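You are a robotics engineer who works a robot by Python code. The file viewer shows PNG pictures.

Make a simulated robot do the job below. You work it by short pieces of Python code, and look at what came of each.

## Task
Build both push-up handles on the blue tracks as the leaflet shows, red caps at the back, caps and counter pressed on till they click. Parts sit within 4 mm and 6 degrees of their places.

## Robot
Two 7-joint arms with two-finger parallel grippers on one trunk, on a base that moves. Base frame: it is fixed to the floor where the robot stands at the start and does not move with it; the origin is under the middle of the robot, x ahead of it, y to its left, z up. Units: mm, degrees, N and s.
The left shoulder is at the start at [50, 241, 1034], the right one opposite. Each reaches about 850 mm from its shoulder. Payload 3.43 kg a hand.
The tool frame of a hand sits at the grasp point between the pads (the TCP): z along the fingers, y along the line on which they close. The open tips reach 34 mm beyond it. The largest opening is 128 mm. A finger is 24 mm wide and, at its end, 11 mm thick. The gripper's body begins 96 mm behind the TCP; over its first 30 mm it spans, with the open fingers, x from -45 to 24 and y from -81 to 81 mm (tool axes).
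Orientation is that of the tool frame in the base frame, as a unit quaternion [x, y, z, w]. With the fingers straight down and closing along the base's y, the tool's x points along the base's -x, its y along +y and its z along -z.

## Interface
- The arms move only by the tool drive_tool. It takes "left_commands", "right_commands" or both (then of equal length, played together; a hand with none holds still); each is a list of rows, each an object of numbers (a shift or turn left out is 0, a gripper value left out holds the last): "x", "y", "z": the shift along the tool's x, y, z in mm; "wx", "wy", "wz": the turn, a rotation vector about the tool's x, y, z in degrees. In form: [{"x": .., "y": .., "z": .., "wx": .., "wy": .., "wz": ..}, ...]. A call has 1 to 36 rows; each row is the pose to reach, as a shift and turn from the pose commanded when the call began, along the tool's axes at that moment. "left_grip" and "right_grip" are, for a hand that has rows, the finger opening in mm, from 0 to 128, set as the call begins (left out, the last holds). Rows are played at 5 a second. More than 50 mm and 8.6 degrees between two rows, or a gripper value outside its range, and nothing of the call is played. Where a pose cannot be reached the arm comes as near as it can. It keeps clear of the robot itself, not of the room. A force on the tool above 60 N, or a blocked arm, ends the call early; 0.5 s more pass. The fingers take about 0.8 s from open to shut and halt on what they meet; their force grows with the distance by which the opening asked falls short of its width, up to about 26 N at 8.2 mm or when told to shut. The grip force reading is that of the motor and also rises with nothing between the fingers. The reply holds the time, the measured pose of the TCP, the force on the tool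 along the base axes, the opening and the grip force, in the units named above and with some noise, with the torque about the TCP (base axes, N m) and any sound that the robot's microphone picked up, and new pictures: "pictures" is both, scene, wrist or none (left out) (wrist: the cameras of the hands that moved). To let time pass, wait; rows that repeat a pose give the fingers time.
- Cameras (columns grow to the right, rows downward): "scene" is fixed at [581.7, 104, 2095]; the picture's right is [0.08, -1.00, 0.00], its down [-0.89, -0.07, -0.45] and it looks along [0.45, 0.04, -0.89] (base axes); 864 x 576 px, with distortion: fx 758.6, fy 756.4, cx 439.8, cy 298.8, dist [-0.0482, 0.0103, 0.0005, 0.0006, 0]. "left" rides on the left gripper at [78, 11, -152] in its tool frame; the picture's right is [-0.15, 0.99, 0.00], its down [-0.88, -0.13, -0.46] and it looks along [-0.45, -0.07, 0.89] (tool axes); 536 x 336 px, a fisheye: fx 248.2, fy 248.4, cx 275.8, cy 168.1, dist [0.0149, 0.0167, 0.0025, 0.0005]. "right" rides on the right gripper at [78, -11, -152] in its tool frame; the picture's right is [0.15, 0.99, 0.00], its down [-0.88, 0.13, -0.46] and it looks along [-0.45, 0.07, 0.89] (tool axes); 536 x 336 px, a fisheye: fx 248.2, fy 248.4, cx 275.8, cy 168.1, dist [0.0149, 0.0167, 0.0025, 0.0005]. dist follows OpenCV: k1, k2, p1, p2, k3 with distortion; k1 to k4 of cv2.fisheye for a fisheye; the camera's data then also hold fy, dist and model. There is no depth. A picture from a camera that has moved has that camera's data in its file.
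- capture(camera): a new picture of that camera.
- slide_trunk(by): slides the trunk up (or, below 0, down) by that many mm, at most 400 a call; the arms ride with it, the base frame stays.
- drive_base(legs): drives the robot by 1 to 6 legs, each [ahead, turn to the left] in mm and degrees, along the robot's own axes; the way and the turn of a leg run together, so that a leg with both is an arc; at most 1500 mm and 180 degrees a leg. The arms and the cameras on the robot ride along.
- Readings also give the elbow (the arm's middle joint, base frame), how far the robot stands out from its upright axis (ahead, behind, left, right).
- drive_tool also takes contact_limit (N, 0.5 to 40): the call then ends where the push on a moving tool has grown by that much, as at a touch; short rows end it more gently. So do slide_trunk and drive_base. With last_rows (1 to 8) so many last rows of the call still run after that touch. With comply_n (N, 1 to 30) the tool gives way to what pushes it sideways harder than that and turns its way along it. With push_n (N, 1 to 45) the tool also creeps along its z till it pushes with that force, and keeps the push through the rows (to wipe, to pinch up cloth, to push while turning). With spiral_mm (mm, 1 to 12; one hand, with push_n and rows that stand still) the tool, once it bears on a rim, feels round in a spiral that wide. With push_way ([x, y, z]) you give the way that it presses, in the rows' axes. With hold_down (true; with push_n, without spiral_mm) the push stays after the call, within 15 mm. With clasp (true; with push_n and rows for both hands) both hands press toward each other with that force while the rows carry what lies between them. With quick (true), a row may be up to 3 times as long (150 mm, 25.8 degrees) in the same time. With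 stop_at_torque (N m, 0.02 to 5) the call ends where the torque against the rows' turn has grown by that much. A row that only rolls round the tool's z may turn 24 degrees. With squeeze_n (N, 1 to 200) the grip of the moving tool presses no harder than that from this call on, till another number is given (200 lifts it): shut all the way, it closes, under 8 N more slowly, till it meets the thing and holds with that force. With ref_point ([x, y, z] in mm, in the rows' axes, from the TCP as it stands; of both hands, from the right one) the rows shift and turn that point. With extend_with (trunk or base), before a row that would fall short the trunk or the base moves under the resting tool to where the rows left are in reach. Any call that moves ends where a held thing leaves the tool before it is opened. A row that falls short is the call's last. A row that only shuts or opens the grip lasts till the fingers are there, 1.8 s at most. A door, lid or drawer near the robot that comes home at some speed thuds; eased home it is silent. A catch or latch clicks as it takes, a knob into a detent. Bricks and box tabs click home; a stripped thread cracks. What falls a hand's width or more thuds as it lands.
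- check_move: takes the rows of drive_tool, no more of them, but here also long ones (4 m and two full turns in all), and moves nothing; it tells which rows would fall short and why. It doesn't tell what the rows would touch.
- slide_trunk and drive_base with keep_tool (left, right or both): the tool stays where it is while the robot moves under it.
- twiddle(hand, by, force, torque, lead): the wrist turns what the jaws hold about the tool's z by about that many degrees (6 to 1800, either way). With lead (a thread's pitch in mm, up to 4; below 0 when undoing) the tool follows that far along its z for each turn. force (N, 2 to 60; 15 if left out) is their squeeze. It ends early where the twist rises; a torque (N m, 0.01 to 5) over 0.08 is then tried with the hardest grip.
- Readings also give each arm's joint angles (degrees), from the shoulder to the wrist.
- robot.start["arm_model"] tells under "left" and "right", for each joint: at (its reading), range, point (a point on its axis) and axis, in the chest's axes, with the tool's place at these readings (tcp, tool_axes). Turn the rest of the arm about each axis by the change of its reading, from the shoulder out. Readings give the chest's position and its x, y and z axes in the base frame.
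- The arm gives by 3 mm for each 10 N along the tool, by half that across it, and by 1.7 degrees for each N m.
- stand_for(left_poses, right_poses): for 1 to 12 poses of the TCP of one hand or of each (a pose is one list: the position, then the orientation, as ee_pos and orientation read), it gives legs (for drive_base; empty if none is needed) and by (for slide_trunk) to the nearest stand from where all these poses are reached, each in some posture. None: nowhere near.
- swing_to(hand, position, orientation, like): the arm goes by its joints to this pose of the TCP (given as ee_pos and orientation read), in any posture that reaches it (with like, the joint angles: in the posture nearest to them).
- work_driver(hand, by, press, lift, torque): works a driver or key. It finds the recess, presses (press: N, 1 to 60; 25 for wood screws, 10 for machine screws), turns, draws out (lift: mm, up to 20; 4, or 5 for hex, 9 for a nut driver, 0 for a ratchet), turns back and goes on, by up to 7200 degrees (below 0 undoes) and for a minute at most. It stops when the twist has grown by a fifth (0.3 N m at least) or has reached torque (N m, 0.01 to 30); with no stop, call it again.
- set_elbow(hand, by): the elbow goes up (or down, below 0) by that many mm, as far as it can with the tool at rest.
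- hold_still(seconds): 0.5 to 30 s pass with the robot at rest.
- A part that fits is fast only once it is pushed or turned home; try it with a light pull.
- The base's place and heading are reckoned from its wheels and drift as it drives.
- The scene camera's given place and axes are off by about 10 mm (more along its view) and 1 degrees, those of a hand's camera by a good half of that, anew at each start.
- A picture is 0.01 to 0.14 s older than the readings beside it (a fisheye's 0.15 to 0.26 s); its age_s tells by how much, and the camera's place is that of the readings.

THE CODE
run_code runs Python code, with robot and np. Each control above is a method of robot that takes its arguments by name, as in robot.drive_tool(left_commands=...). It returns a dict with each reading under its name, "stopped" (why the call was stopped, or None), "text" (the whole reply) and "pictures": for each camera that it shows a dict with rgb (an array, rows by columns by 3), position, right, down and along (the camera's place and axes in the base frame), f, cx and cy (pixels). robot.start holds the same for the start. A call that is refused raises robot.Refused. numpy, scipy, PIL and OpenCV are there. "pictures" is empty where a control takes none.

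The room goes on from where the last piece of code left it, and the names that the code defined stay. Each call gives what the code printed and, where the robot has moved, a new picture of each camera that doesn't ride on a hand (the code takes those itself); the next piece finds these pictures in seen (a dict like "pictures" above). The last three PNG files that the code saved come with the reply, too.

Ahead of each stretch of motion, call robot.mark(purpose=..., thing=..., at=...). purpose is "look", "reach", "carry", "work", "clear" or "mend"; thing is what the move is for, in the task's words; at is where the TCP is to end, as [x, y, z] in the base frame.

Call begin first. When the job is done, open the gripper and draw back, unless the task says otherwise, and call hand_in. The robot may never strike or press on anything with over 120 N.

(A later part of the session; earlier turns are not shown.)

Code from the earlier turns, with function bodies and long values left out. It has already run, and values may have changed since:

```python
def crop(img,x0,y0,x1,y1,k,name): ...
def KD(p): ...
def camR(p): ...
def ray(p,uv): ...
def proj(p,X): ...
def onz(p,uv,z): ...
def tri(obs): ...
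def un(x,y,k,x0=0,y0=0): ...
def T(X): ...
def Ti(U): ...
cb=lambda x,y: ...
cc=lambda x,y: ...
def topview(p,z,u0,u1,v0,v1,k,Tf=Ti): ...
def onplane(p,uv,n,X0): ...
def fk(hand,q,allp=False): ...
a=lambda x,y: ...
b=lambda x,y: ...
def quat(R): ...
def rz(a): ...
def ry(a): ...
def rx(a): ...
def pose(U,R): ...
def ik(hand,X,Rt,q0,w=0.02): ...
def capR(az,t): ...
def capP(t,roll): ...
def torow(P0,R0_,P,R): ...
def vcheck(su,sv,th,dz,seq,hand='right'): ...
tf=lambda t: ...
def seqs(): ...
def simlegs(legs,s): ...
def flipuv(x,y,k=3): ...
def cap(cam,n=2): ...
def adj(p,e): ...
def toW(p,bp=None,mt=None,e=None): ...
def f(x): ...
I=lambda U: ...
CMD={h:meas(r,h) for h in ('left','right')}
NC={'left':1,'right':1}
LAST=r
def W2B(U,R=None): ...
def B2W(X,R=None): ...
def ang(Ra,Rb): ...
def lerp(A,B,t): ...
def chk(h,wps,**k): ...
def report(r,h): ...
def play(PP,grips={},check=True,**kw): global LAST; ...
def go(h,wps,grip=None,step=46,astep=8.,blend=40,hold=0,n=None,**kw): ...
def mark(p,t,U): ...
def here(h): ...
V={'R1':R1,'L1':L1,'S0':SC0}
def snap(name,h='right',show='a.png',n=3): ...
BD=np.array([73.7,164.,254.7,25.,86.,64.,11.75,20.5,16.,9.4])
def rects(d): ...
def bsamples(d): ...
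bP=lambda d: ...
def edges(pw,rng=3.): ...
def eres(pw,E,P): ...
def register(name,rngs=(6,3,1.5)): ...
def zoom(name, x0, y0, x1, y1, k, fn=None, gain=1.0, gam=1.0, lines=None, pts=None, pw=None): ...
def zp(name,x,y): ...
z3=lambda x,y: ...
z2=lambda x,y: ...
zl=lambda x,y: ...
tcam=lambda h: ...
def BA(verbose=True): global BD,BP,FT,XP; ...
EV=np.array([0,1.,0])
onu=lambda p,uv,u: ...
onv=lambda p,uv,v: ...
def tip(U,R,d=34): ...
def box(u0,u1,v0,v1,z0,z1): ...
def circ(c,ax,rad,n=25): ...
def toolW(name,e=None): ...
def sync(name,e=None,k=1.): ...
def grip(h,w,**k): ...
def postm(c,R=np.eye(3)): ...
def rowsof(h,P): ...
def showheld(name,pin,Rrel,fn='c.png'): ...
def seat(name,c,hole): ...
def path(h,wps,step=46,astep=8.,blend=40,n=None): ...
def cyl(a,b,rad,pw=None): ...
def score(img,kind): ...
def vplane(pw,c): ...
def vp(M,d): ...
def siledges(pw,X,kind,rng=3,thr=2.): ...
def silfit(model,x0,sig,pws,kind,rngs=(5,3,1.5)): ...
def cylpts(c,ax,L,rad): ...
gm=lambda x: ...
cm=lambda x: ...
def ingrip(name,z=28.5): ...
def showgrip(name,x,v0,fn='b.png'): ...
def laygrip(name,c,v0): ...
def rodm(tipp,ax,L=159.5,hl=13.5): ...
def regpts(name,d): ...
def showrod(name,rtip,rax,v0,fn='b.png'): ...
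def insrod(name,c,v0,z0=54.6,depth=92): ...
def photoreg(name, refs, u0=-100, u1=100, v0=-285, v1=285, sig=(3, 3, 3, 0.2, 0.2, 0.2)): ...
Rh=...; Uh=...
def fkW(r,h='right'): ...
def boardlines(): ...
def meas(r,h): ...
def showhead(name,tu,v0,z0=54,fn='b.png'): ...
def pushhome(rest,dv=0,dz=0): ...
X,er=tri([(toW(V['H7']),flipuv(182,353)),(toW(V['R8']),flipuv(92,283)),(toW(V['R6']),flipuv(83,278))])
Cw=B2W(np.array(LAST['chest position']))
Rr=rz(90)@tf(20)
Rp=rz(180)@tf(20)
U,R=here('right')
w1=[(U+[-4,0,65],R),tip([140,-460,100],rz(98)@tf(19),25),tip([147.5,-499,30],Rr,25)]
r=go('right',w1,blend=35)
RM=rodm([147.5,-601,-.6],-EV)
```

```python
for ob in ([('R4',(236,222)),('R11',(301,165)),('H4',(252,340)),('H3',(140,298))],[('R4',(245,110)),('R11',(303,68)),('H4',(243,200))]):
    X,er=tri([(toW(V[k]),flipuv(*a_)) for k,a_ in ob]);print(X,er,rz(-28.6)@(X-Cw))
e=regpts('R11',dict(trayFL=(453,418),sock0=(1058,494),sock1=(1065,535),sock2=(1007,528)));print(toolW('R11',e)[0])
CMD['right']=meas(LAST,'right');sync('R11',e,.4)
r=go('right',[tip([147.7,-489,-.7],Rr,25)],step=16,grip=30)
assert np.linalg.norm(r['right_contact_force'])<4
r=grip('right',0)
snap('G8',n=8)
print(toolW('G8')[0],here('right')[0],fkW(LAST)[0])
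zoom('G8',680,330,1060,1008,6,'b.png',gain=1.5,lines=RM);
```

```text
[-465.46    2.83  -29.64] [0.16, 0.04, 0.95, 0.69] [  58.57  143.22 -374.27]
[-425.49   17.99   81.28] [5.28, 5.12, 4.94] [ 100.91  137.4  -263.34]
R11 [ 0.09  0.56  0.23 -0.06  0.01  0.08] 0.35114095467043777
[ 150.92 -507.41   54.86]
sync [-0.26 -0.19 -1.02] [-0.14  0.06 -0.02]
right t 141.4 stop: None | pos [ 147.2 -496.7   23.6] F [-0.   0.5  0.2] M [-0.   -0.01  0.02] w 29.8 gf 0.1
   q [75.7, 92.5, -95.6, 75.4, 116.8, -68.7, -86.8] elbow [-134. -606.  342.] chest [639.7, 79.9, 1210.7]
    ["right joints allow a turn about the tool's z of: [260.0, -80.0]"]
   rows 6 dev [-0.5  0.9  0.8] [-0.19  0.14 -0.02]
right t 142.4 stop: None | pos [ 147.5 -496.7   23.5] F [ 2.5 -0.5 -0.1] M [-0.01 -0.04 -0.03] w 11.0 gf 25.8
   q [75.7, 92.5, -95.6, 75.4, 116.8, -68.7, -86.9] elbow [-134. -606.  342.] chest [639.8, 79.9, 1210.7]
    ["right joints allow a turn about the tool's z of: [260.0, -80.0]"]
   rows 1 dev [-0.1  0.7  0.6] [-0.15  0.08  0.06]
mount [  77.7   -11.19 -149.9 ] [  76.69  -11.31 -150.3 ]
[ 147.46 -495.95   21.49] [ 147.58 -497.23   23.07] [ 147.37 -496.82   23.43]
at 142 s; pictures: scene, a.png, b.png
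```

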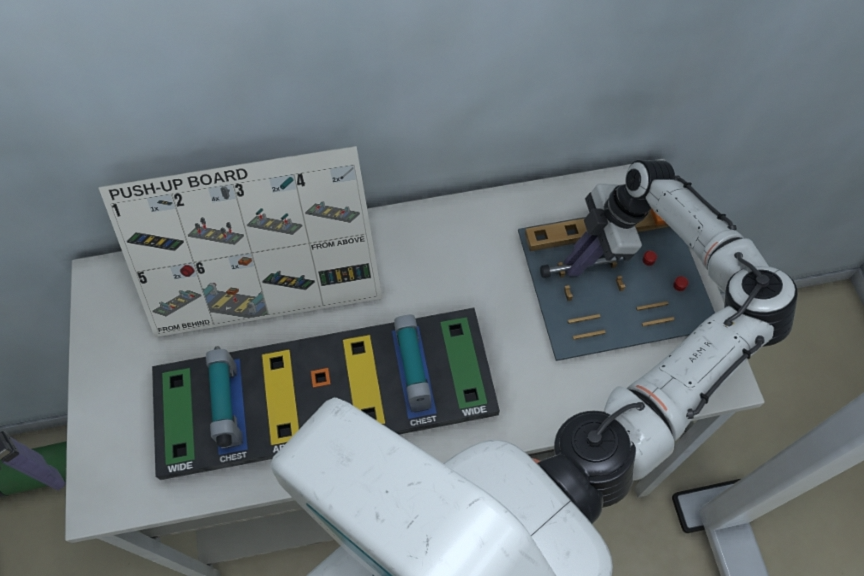

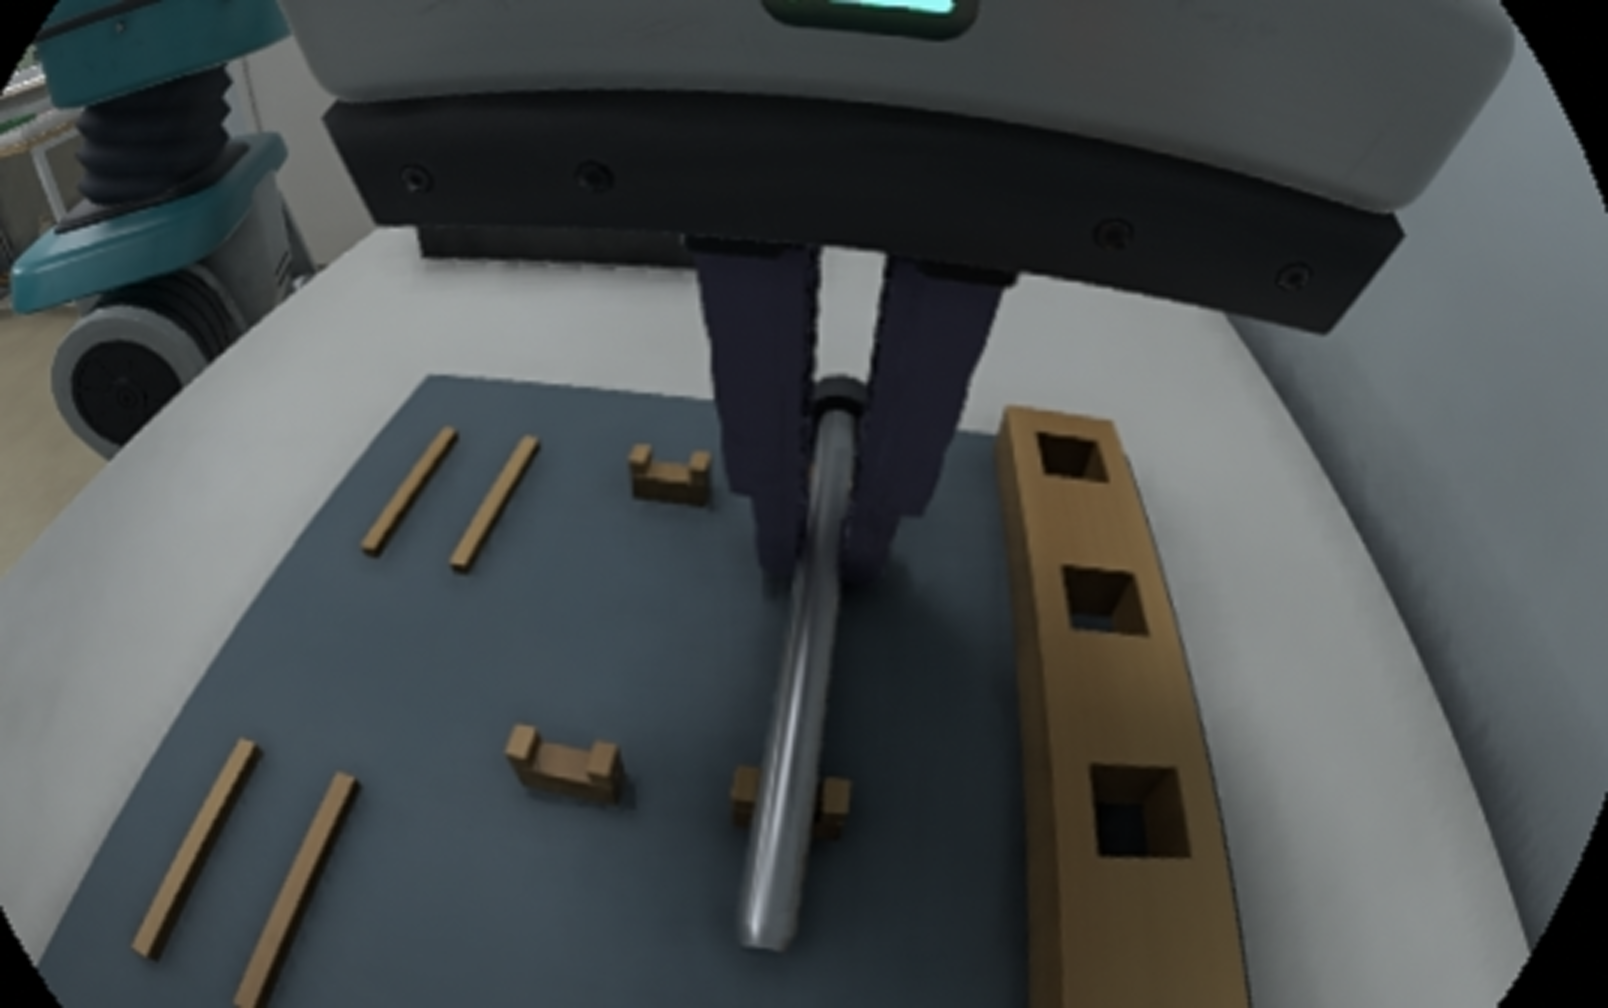

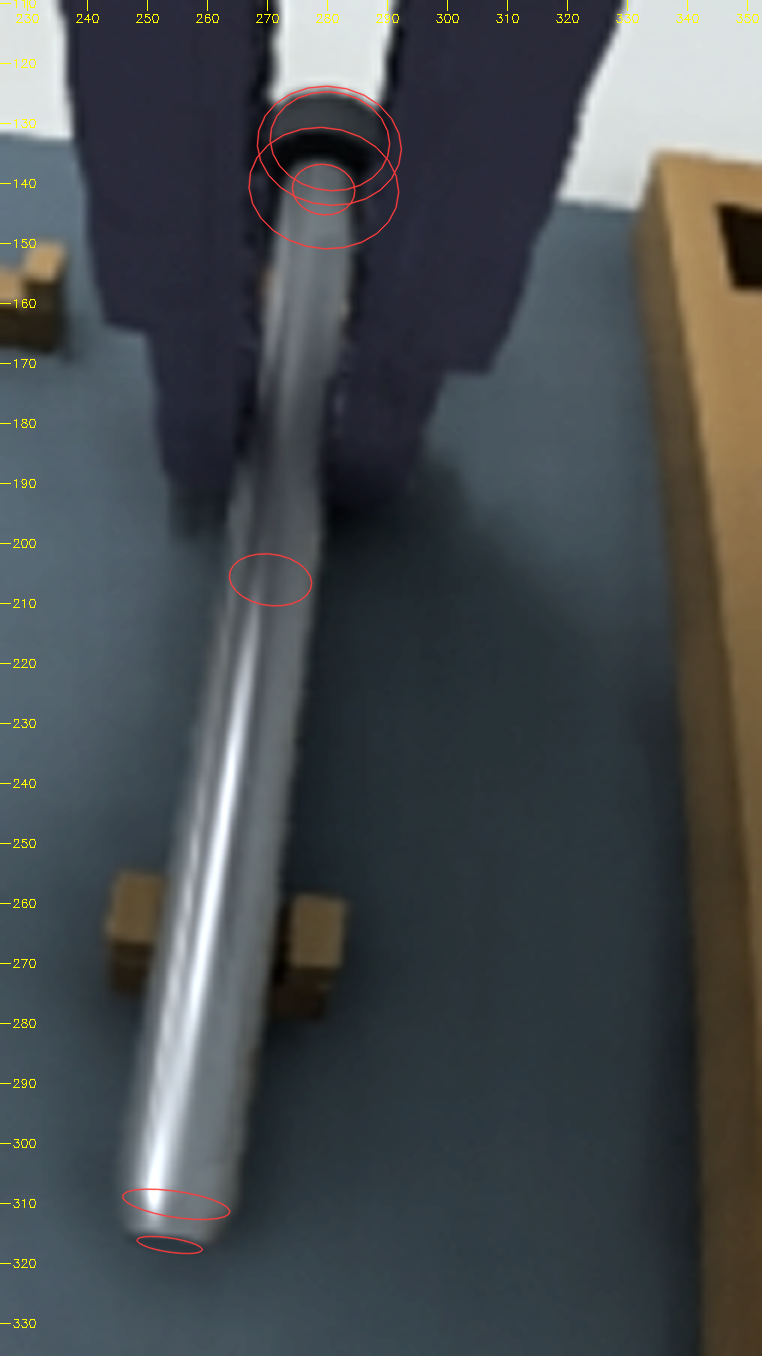

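```python
Ug,Rg_=B2W(*meas(LAST,'right'))
tc=tcam('right');nz=Rg_.T@[0,0,1.]
rtip=onplane(tc,zp('G8',172,1232),nz,nz*(-.3-Ug[2]));rax=Rg_.T@-EV;rax[1]=rtip[1]/112;print(rtip,rax,Ug+Rg_@rtip)
tgt=np.array([-79.5,-BD[1],55.2])-Rp@rtip
U0,_=here('right')
mark('carry','rod',tgt+[95,0,0])
r=go('right',[(U0+[0,0,45],Rr),(U0+[-40,40,95],rz(100)@tf(20)),(tgt+[-12,-70,25],Rp),(tgt+[-13,0,0],Rp),(tgt,Rp)],blend=30,hold=2)
snap('H8',n=8);register('H8')
c,ax=showrod('H8',rtip,rax,-BD[1])
Um,Rm=B2W(*meas(LAST,'right'));print('fk tip',Um+Rm@rtip,Rm@rax*57.3)
e=photoreg('H8',['I6']);Uh,Rh=toolW('H8',e);print('photo tip',Uh+Rh@rtip)
```

```text
[105.33  -0.07 -12.6 ] [ 0.94 -0.   -0.34] [ 147.59 -600.04   -0.3 ]
Traceback (most recent call last):
  File "code61", line 8, in <module>
    r=go('right',[(U0+[0,0,45],Rr),(U0+[-40,40,95],rz(100)@tf(20)),(tgt+[-12,-70,25],Rp),(tgt+[-13,0,0],Rp),(tgt,Rp)],blend=30,hold=2)
  File "code14", line 61, in go
    return play({h:P},{h:grip},**kw)
  File "code14", line 45, in play
    if 'short' in t: raise RuntimeError(t)
                     ^^^^^^^^^^^^^^^^^^^^^
RuntimeError: right hand would fall short: row 13, 14 (row 13: joint 4 at its end (1 is at the shoulder); short by 23.0 mm and 5.0 degrees; another posture of the arm reaches the last pose; with extend_with the robot looks for a place from which the rows are in reach)
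at 142 s; pictures: scene
```

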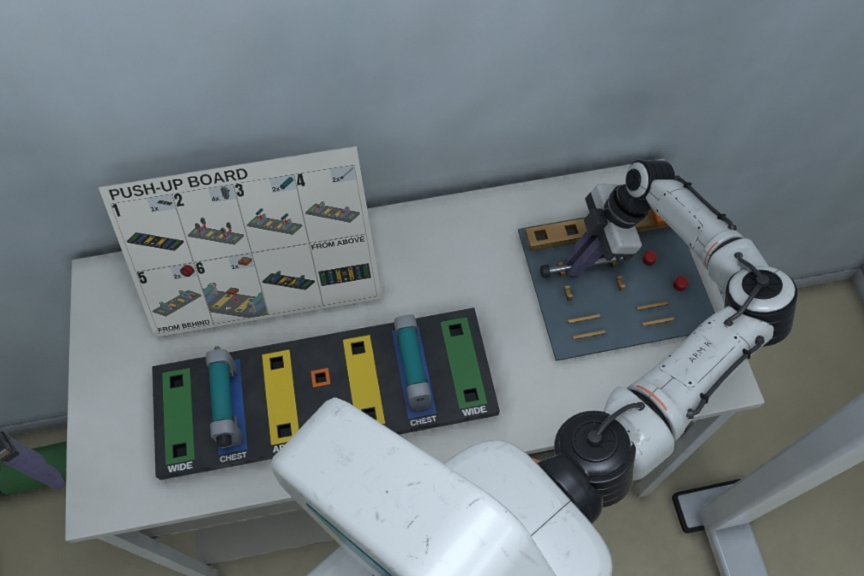

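```python
r=go('right',[(U0+[0,0,45],Rr),(U0+[-30,45,115],rz(100)@tf(20)),(tgt+[-13,0,56],Rp),(tgt+[-13,0,0],Rp),(tgt,Rp)],blend=30,hold=2)
snap('H8',n=8);register('H8')
c,ax=showrod('H8',rtip,rax,-BD[1])
Um,Rm=B2W(*meas(LAST,'right'));print('fk tip',Um+Rm@rtip,Rm@rax*57.3)
e=photoreg('H8',['I6']);Uh,Rh=toolW('H8',e);print('photo tip',Uh+Rh@rtip)
```

```text
right t 146.5 stop: None | pos [-181.5 -158.4   81.5] F [ 0.3  0.  -0.6] M [-0.04  0.01 -0.01] w 11.0 gf 26.0
   q [79.8, 51.4, -89.1, 136.5, 98.9, -81.6, -67.5] elbow [   3. -443.  308.] chest [639.7, 79.9, 1210.4]
    ["right joints allow a turn about the tool's z of: [240.0, -100.0]"]
   rows 20 dev [1.3 1.7 2.1] [ 0.18  0.06 -0.28]
mount [  77.48  -10.83 -150.12] [  78.06  -11.4  -152.  ]
H8 edges 25 of 25 rms 0.13 e [ 0.7   0.97 -1.27 -0.23 -0.38 -0.12] bias 0.45
tip at [ -79.35 -159.12   57.17] [57.3  -0.33 -0.48] tool [-182.51 -158.75   81.89] kin [-182.3  -159.12   79.68] [-182.53 -159.75   79.8 ]
fk tip [ -78.21 -158.76   57.16] [57.3  -0.24 -0.25]
H8 8788 [-1.61  5.46  2.89  1.61  0.22  0.27  0.54] [-184.83 -158.42   77.88]
photo tip [ -80.89 -158.84   56.64]
at 147 s; pictures: scene, a.png, b.png
```

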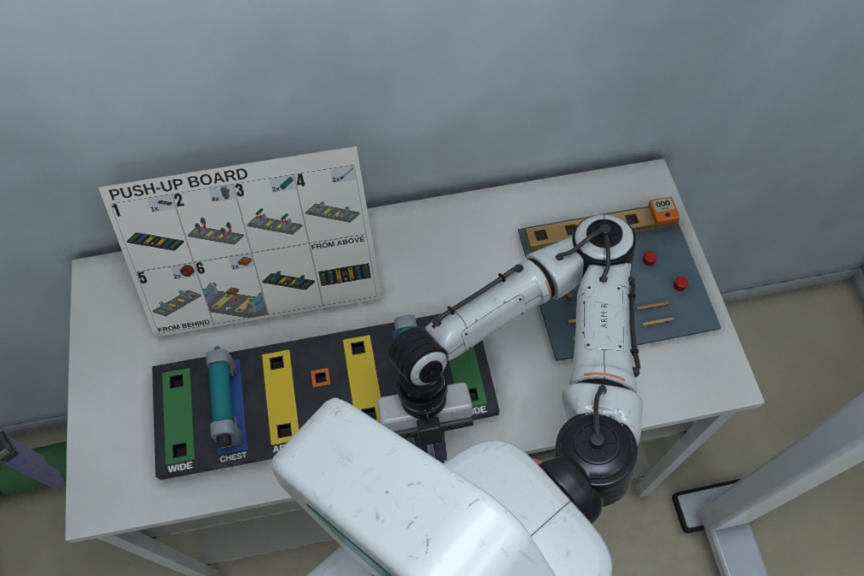

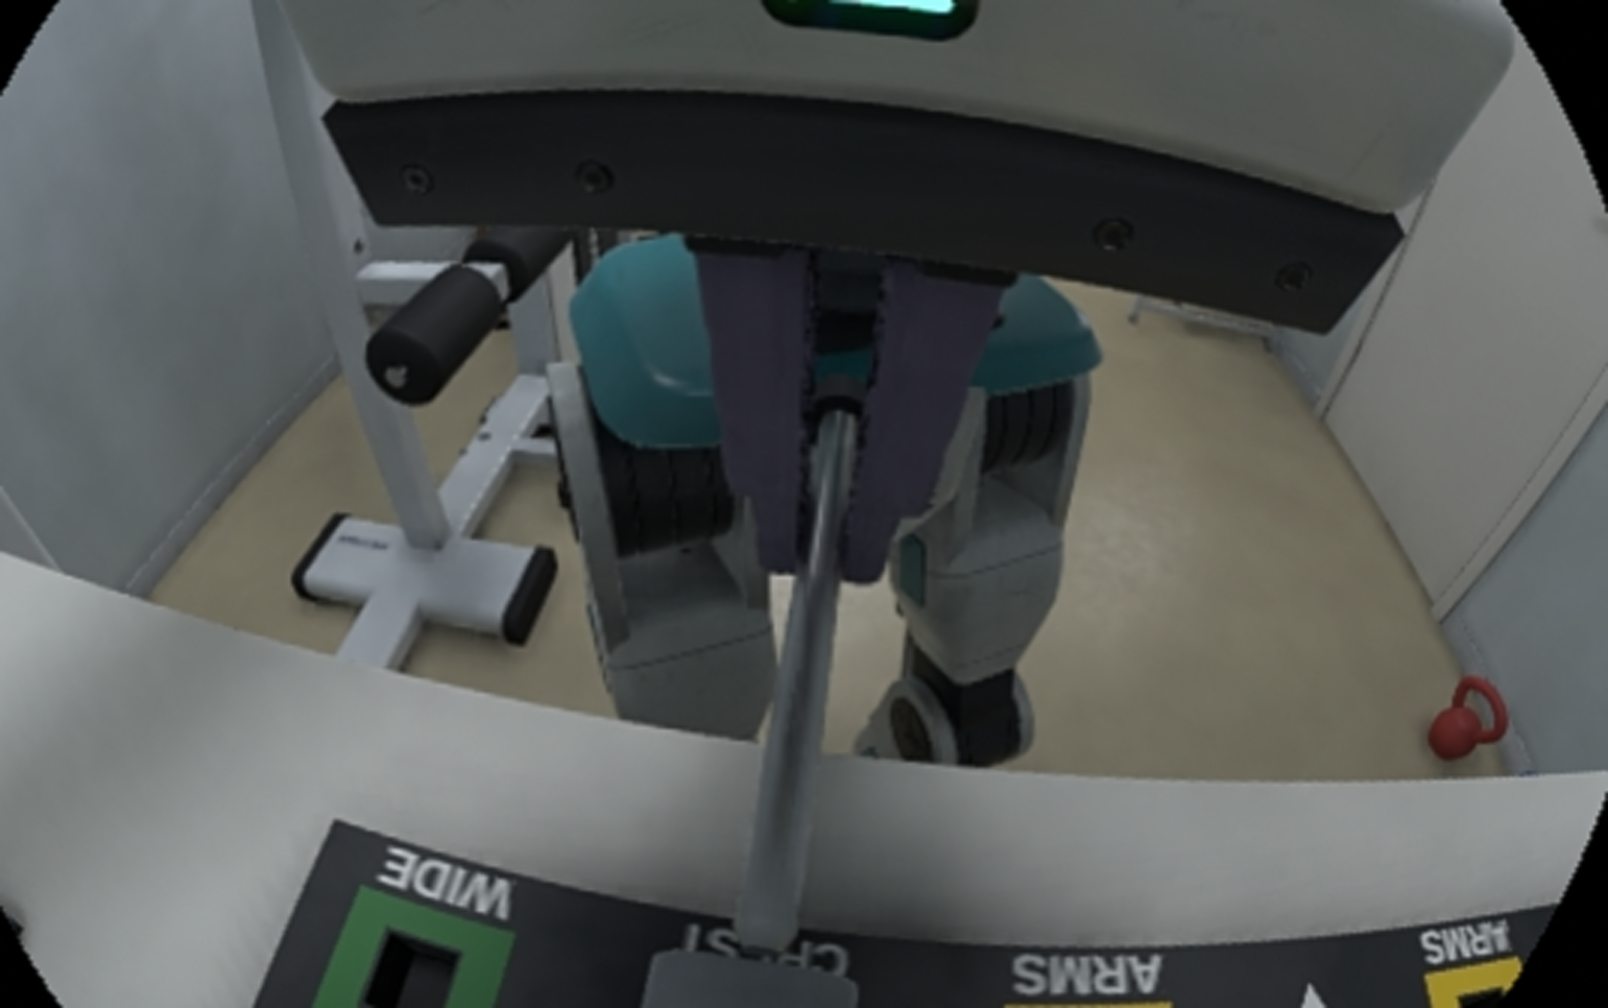

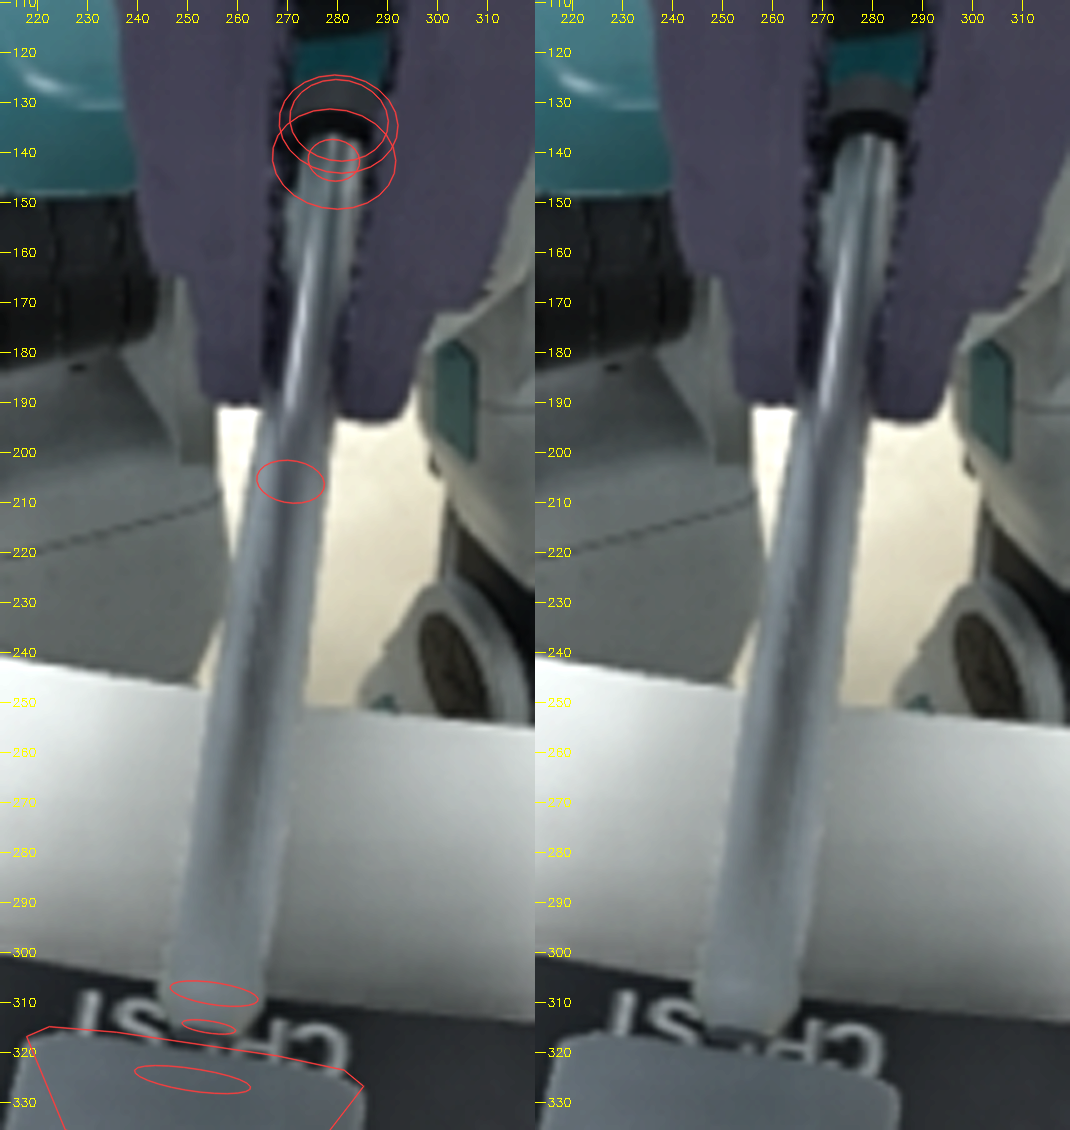

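```python
CMD['right']=meas(LAST,'right');NC['right']=3
U,R=here('right');d=np.array([0,-.8,-1.4]);g=6.
ss=[(.8,1),(1,3)]+[(1,g+s) for s in [-1,1.5,4,7,11,16,20,23,26,30,35,45,55,65,75,82,86,88]]
mark('work','rod',U+d+[94,0,0])
r=play({'right':[W2B(U+d*a+[s,0,0],R) for a,s in ss]},contact_limit=4)
snap('I8',n=8);register('I8');c,ax=showrod('I8',rtip,rax,-BD[1])
Um,Rm=B2W(*meas(LAST,'right'));print('fk tip',Um+Rm@rtip,Rm@rax*57.3)
```

```text
right t 151.7 stop: None | pos [ -86.6 -159.    79.3] F [-0.8 -0.2 -0.7] M [0.02 0.02 0.  ] w 11.0 gf 25.6
   q [81.9, 55.1, -88.6, 120.7, 103.4, -86.4, -86.6] elbow [  -6. -458.  316.] chest [640.8, 80.5, 1206.9]
    ["right joints allow a turn about the tool's z of: [260.0, -80.0]"]
   rows 20 dev [ 0.9  0.2 -0.8] [-0.08  0.02  0.08]
mount [  75.73  -12.16 -151.53] [  76.6   -12.61 -151.19]
I8 edges 183 of 184 rms 0.16 e [ 1.7   1.52  2.94  0.03 -0.15  0.08] bias 0.26
tip at [  11.79 -160.14   54.21] [57.3  -0.32 -0.22] tool [ -91.49 -159.66   78.45] kin [ -88.58 -158.09   79.46] [ -87.24 -159.14   79.87]
fk tip [  16.7  -159.21   54.95] [57.3  -0.16 -0.27]
at 152 s; pictures: scene, a.png, b.png
```

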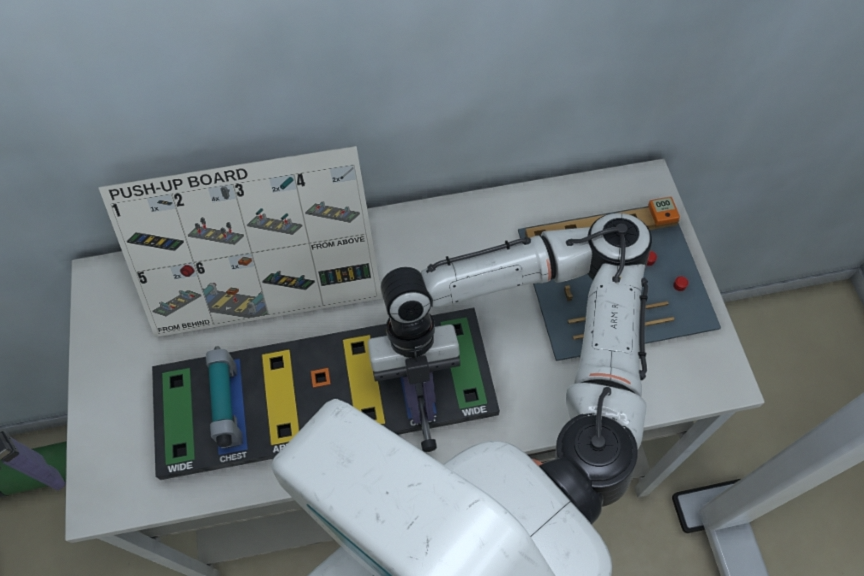

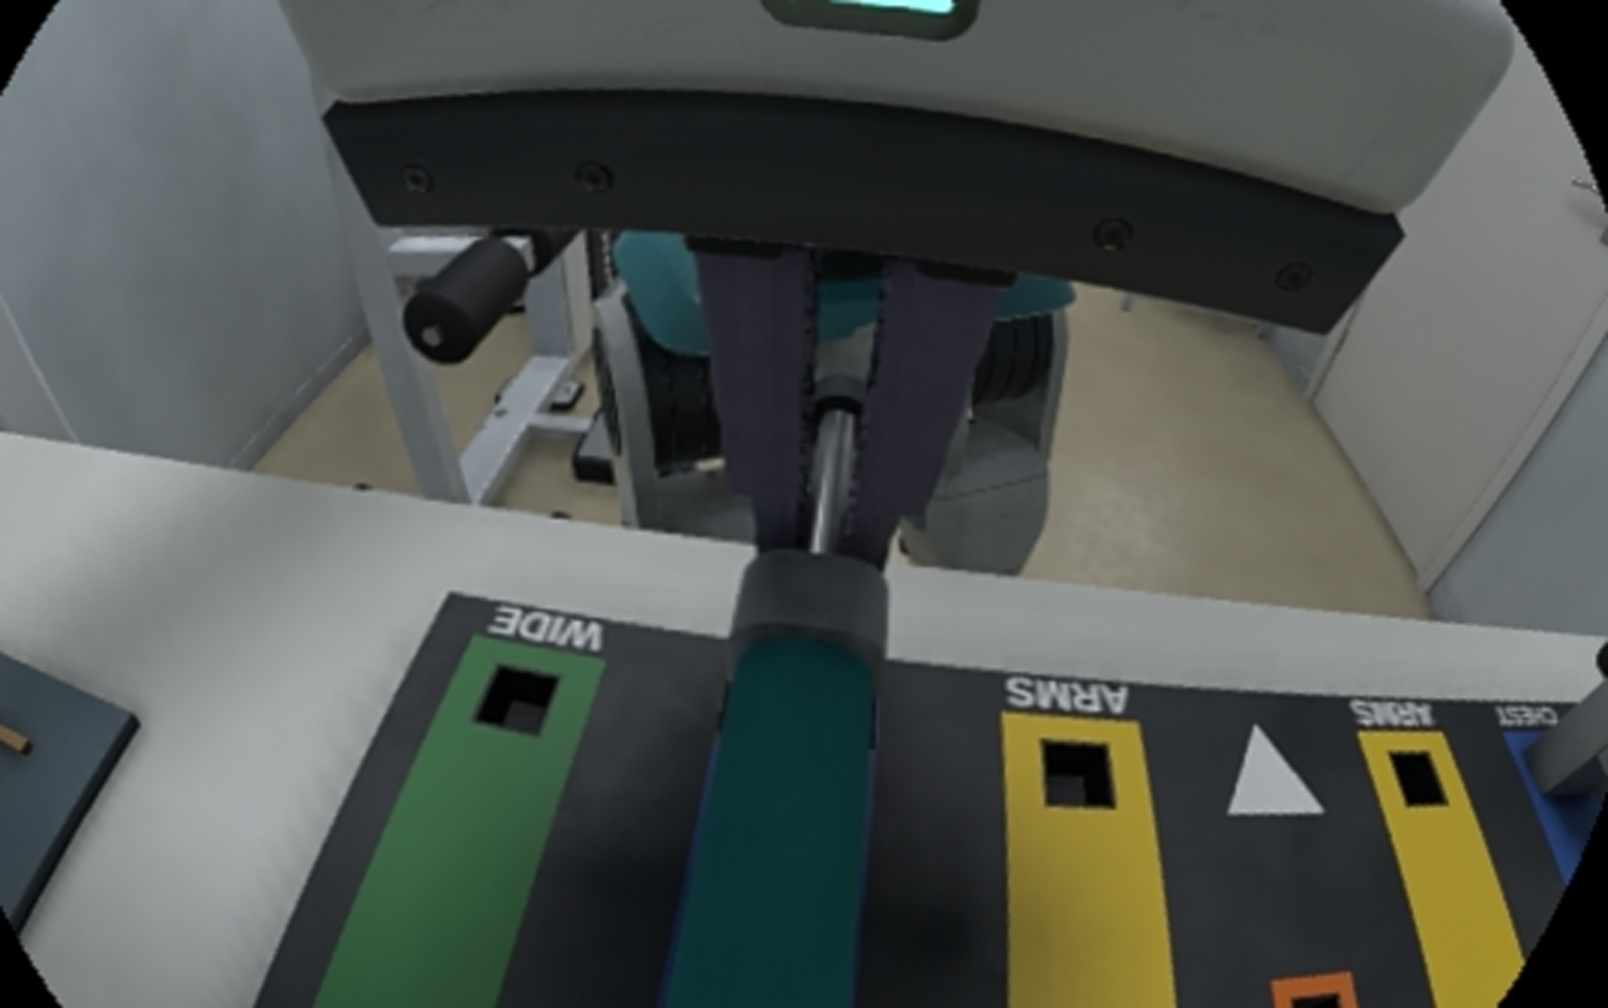

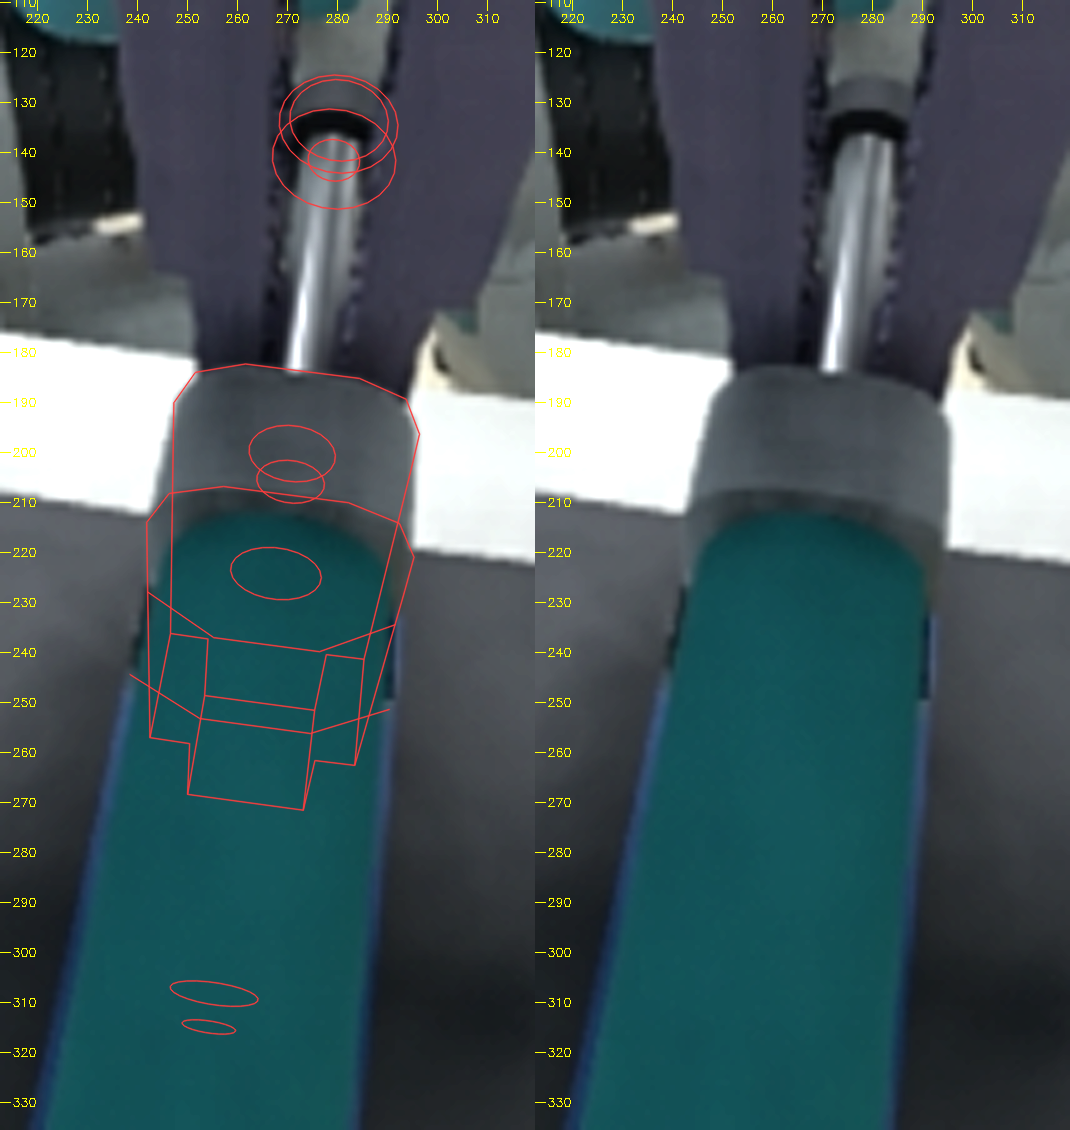

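```python
U,R=here('right');F0=U+R@[0,0,25.6];print(F0)
Rh2=rz(180)@tf(9)
mark('reach','rod',tip(F0+[-65,0,-.5],Rh2,24)[0])
grip('right',36)
r=go('right',[tip(F0+[-65,0,-.5],Rh2,24)],step=25,hold=1)
snap('J8',n=8);register('J8')
showhead('J8',13,-160)
```

```text
[ -96.03 -159.04   55.82]
right t 152.4 stop: None | pos [ -86.5 -158.9   79.3] F [-0.1  0.1  0.6] M [ 0.    0.   -0.01] w 35.8 gf 0.0
   q [81.9, 55.1, -88.6, 120.7, 103.4, -86.4, -86.6] elbow [  -6. -458.  316.] chest [640.8, 80.5, 1206.9]
    ["right joints allow a turn about the tool's z of: [260.0, -80.0]"]
   rows 1 dev [ 0.7  0.2 -0.6] [-0.06  0.01  0.06]
right t 154.1 stop: None | pos [-156.3 -158.2   78.6] F [-0.1  0.  -0.3] M [ 0.02 -0.02  0.01] w 35.8 gf 0.1
   q [83.0, 49.7, -90.3, 139.5, 90.9, -85.2, -62.0] elbow [   6. -429.  314.] chest [640.8, 80.5, 1206.9]
    ["right joints allow a turn about the tool's z of: [230.0, -110.0]"]
   rows 8 dev [ 1.   0.9 -0.4] [0.2  0.34 0.03]
mount [  75.77  -10.54 -151.39] [  77.28  -10.89 -150.84]
J8 edges 102 of 104 rms 0.18 e [ 0.99 -0.76 -0.38 -0.15 -0.25 -0.  ] bias 0.24
finger point [-161.16 -159.36   55.49] cmd [-160.71 -158.85   56.23]
at 154 s; pictures: scene, a.png, b.png
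```

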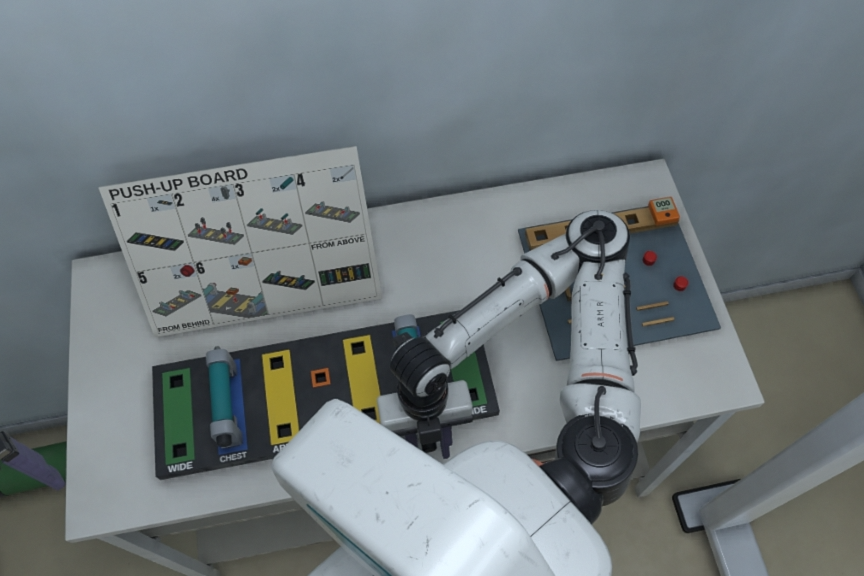

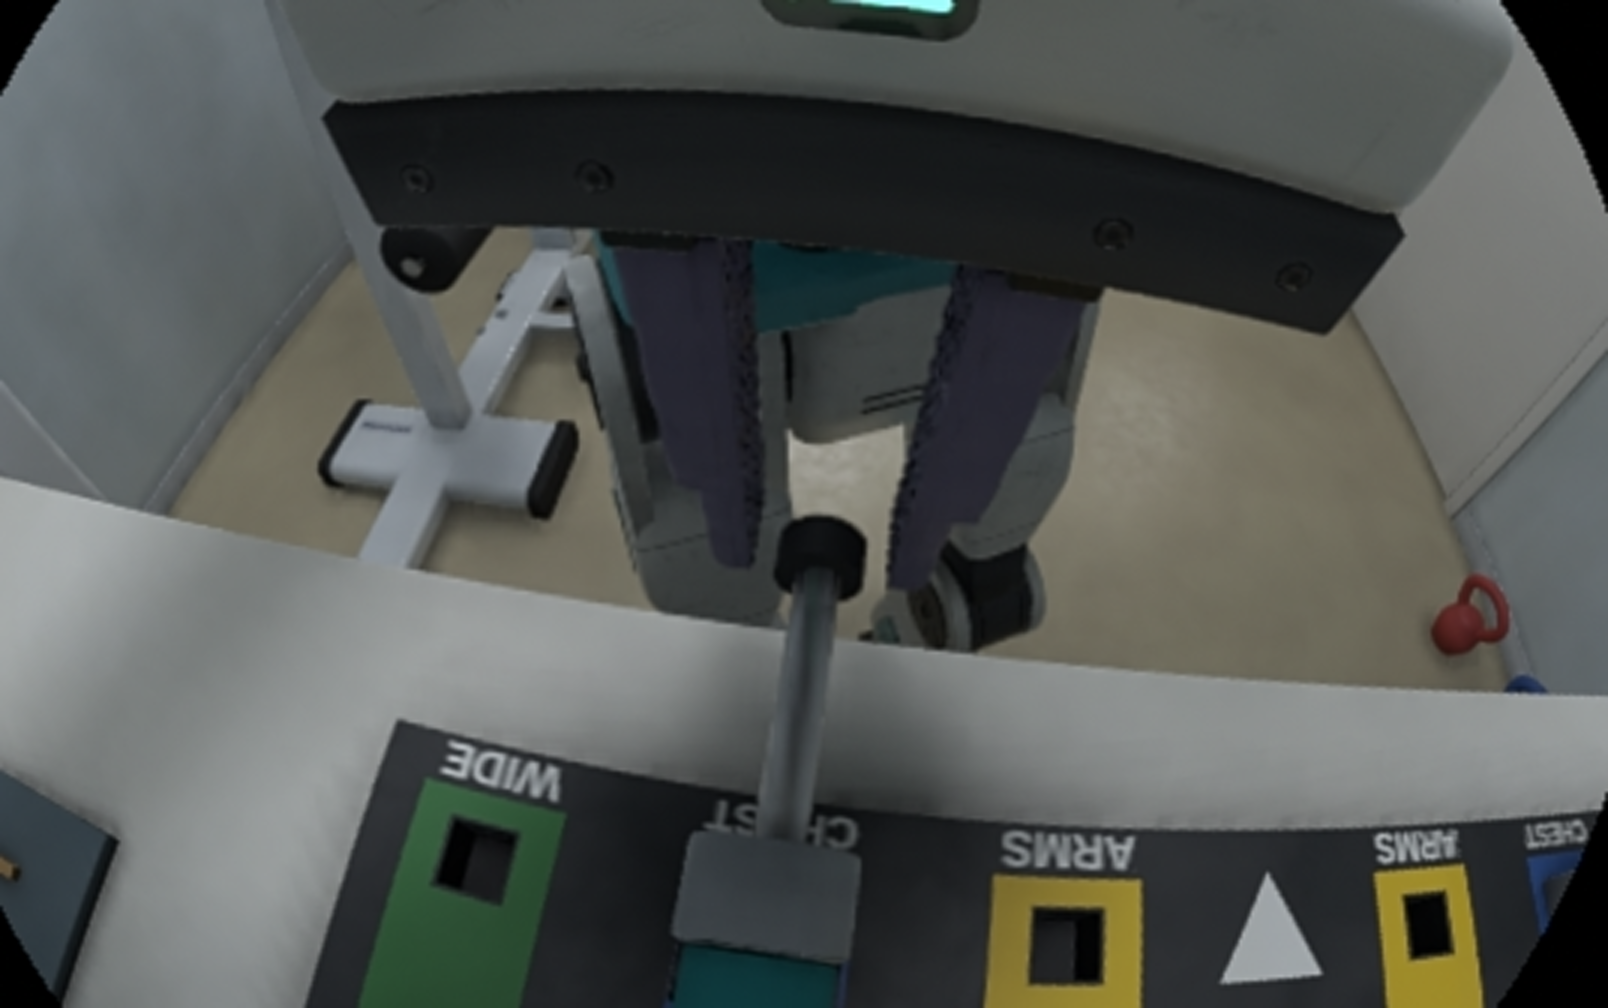

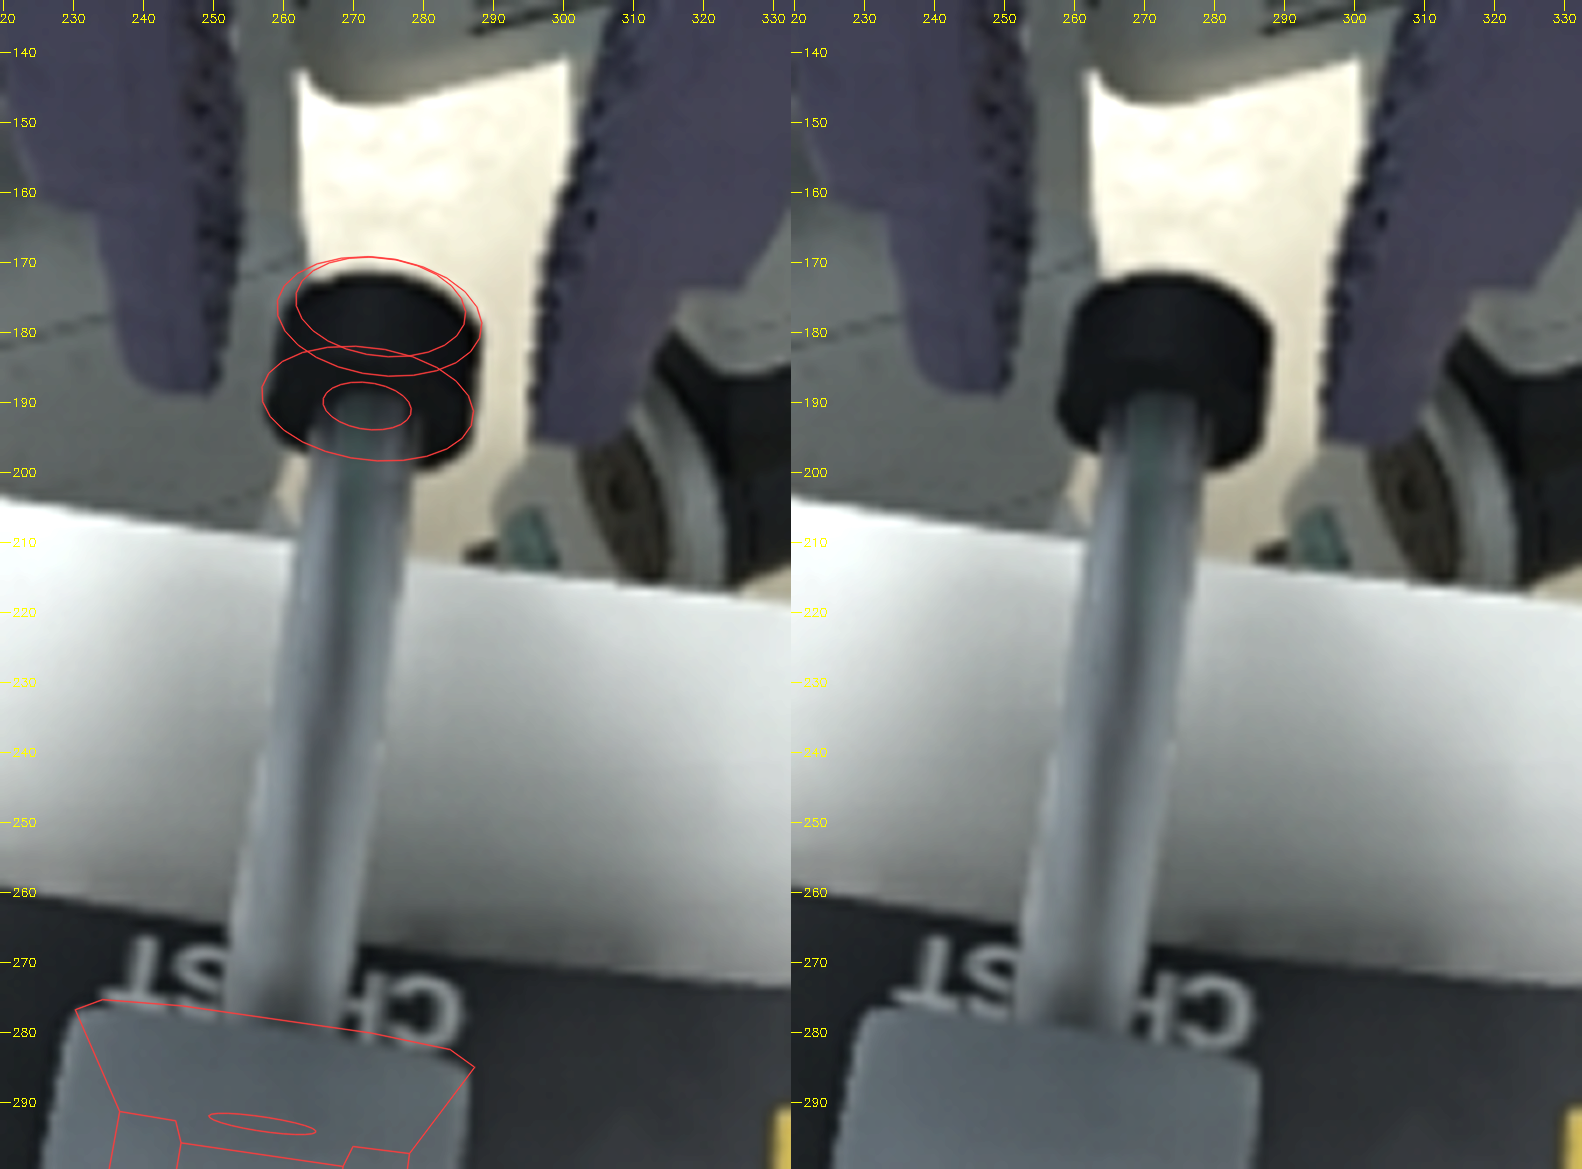

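```python
U,R=here('right')
r=play({'right':[W2B(U+[-.6,-.6,0],R)]*4},{'right':0},check=False)
assert 21<r['right_width']<25.5
r=pushhome(71.5,0,.5)
snap('K8',n=8);register('K8');showhead('K8',86,-160)
```

```text
right t 155.5 stop: None | pos [-157.1 -158.9   78.6] F [ 0.2  0.2 -0.1] M [ 0.04 -0.01 -0.02] w 23.1 gf 26.2
   q [83.1, 49.5, -90.4, 139.9, 90.5, -85.5, -61.4] elbow [   7. -432.  317.] chest [640.8, 80.5, 1206.9]
    ["right joints allow a turn about the tool's z of: [230.0, -110.0]"]
   rows 4 dev [ 0.6  0.5 -0.4] [ 0.   -0.24  0.07]
right t 158.7 stop: stopped in row 13 (right hand): the force on the tool changed by as much as was asked; the commanded pose now lies on the row's line, as far along as the tool got | pos [-111.2 -159.3   80. ] F [1.  0.6 1.1] M [ 0.    0.07 -0.02] w 23.1 gf 26.1
   q [83.3, 53.3, -89.2, 133.0, 92.5, -86.5, -72.1] elbow [   0. -451.  317.] chest [640.8, 80.5, 1206.9]
    ["right joints allow a turn about the tool's z of: [240.0, -100.0]", "stopped in row 13 (right hand): the force on the tool changed by as much as was asked; the commanded pose now lies on the row's line, as far along as the tool got"]
   rows 20 dev [-29.6   0.    0.6] [0.04 0.03 0.02]
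went [46.23 -0.06  0.74]
mount [  75.45  -11.61 -150.7 ] [  75.58  -11.71 -151.07]
K8 edges 167 of 167 rms 0.17 e [ 1.25  0.3   0.45  0.06 -0.15 -0.02] bias 0.24
finger point [-117.32 -160.08   55.92] cmd [-114.96 -159.39   56.89]
at 159 s; pictures: scene, a.png, b.png
```

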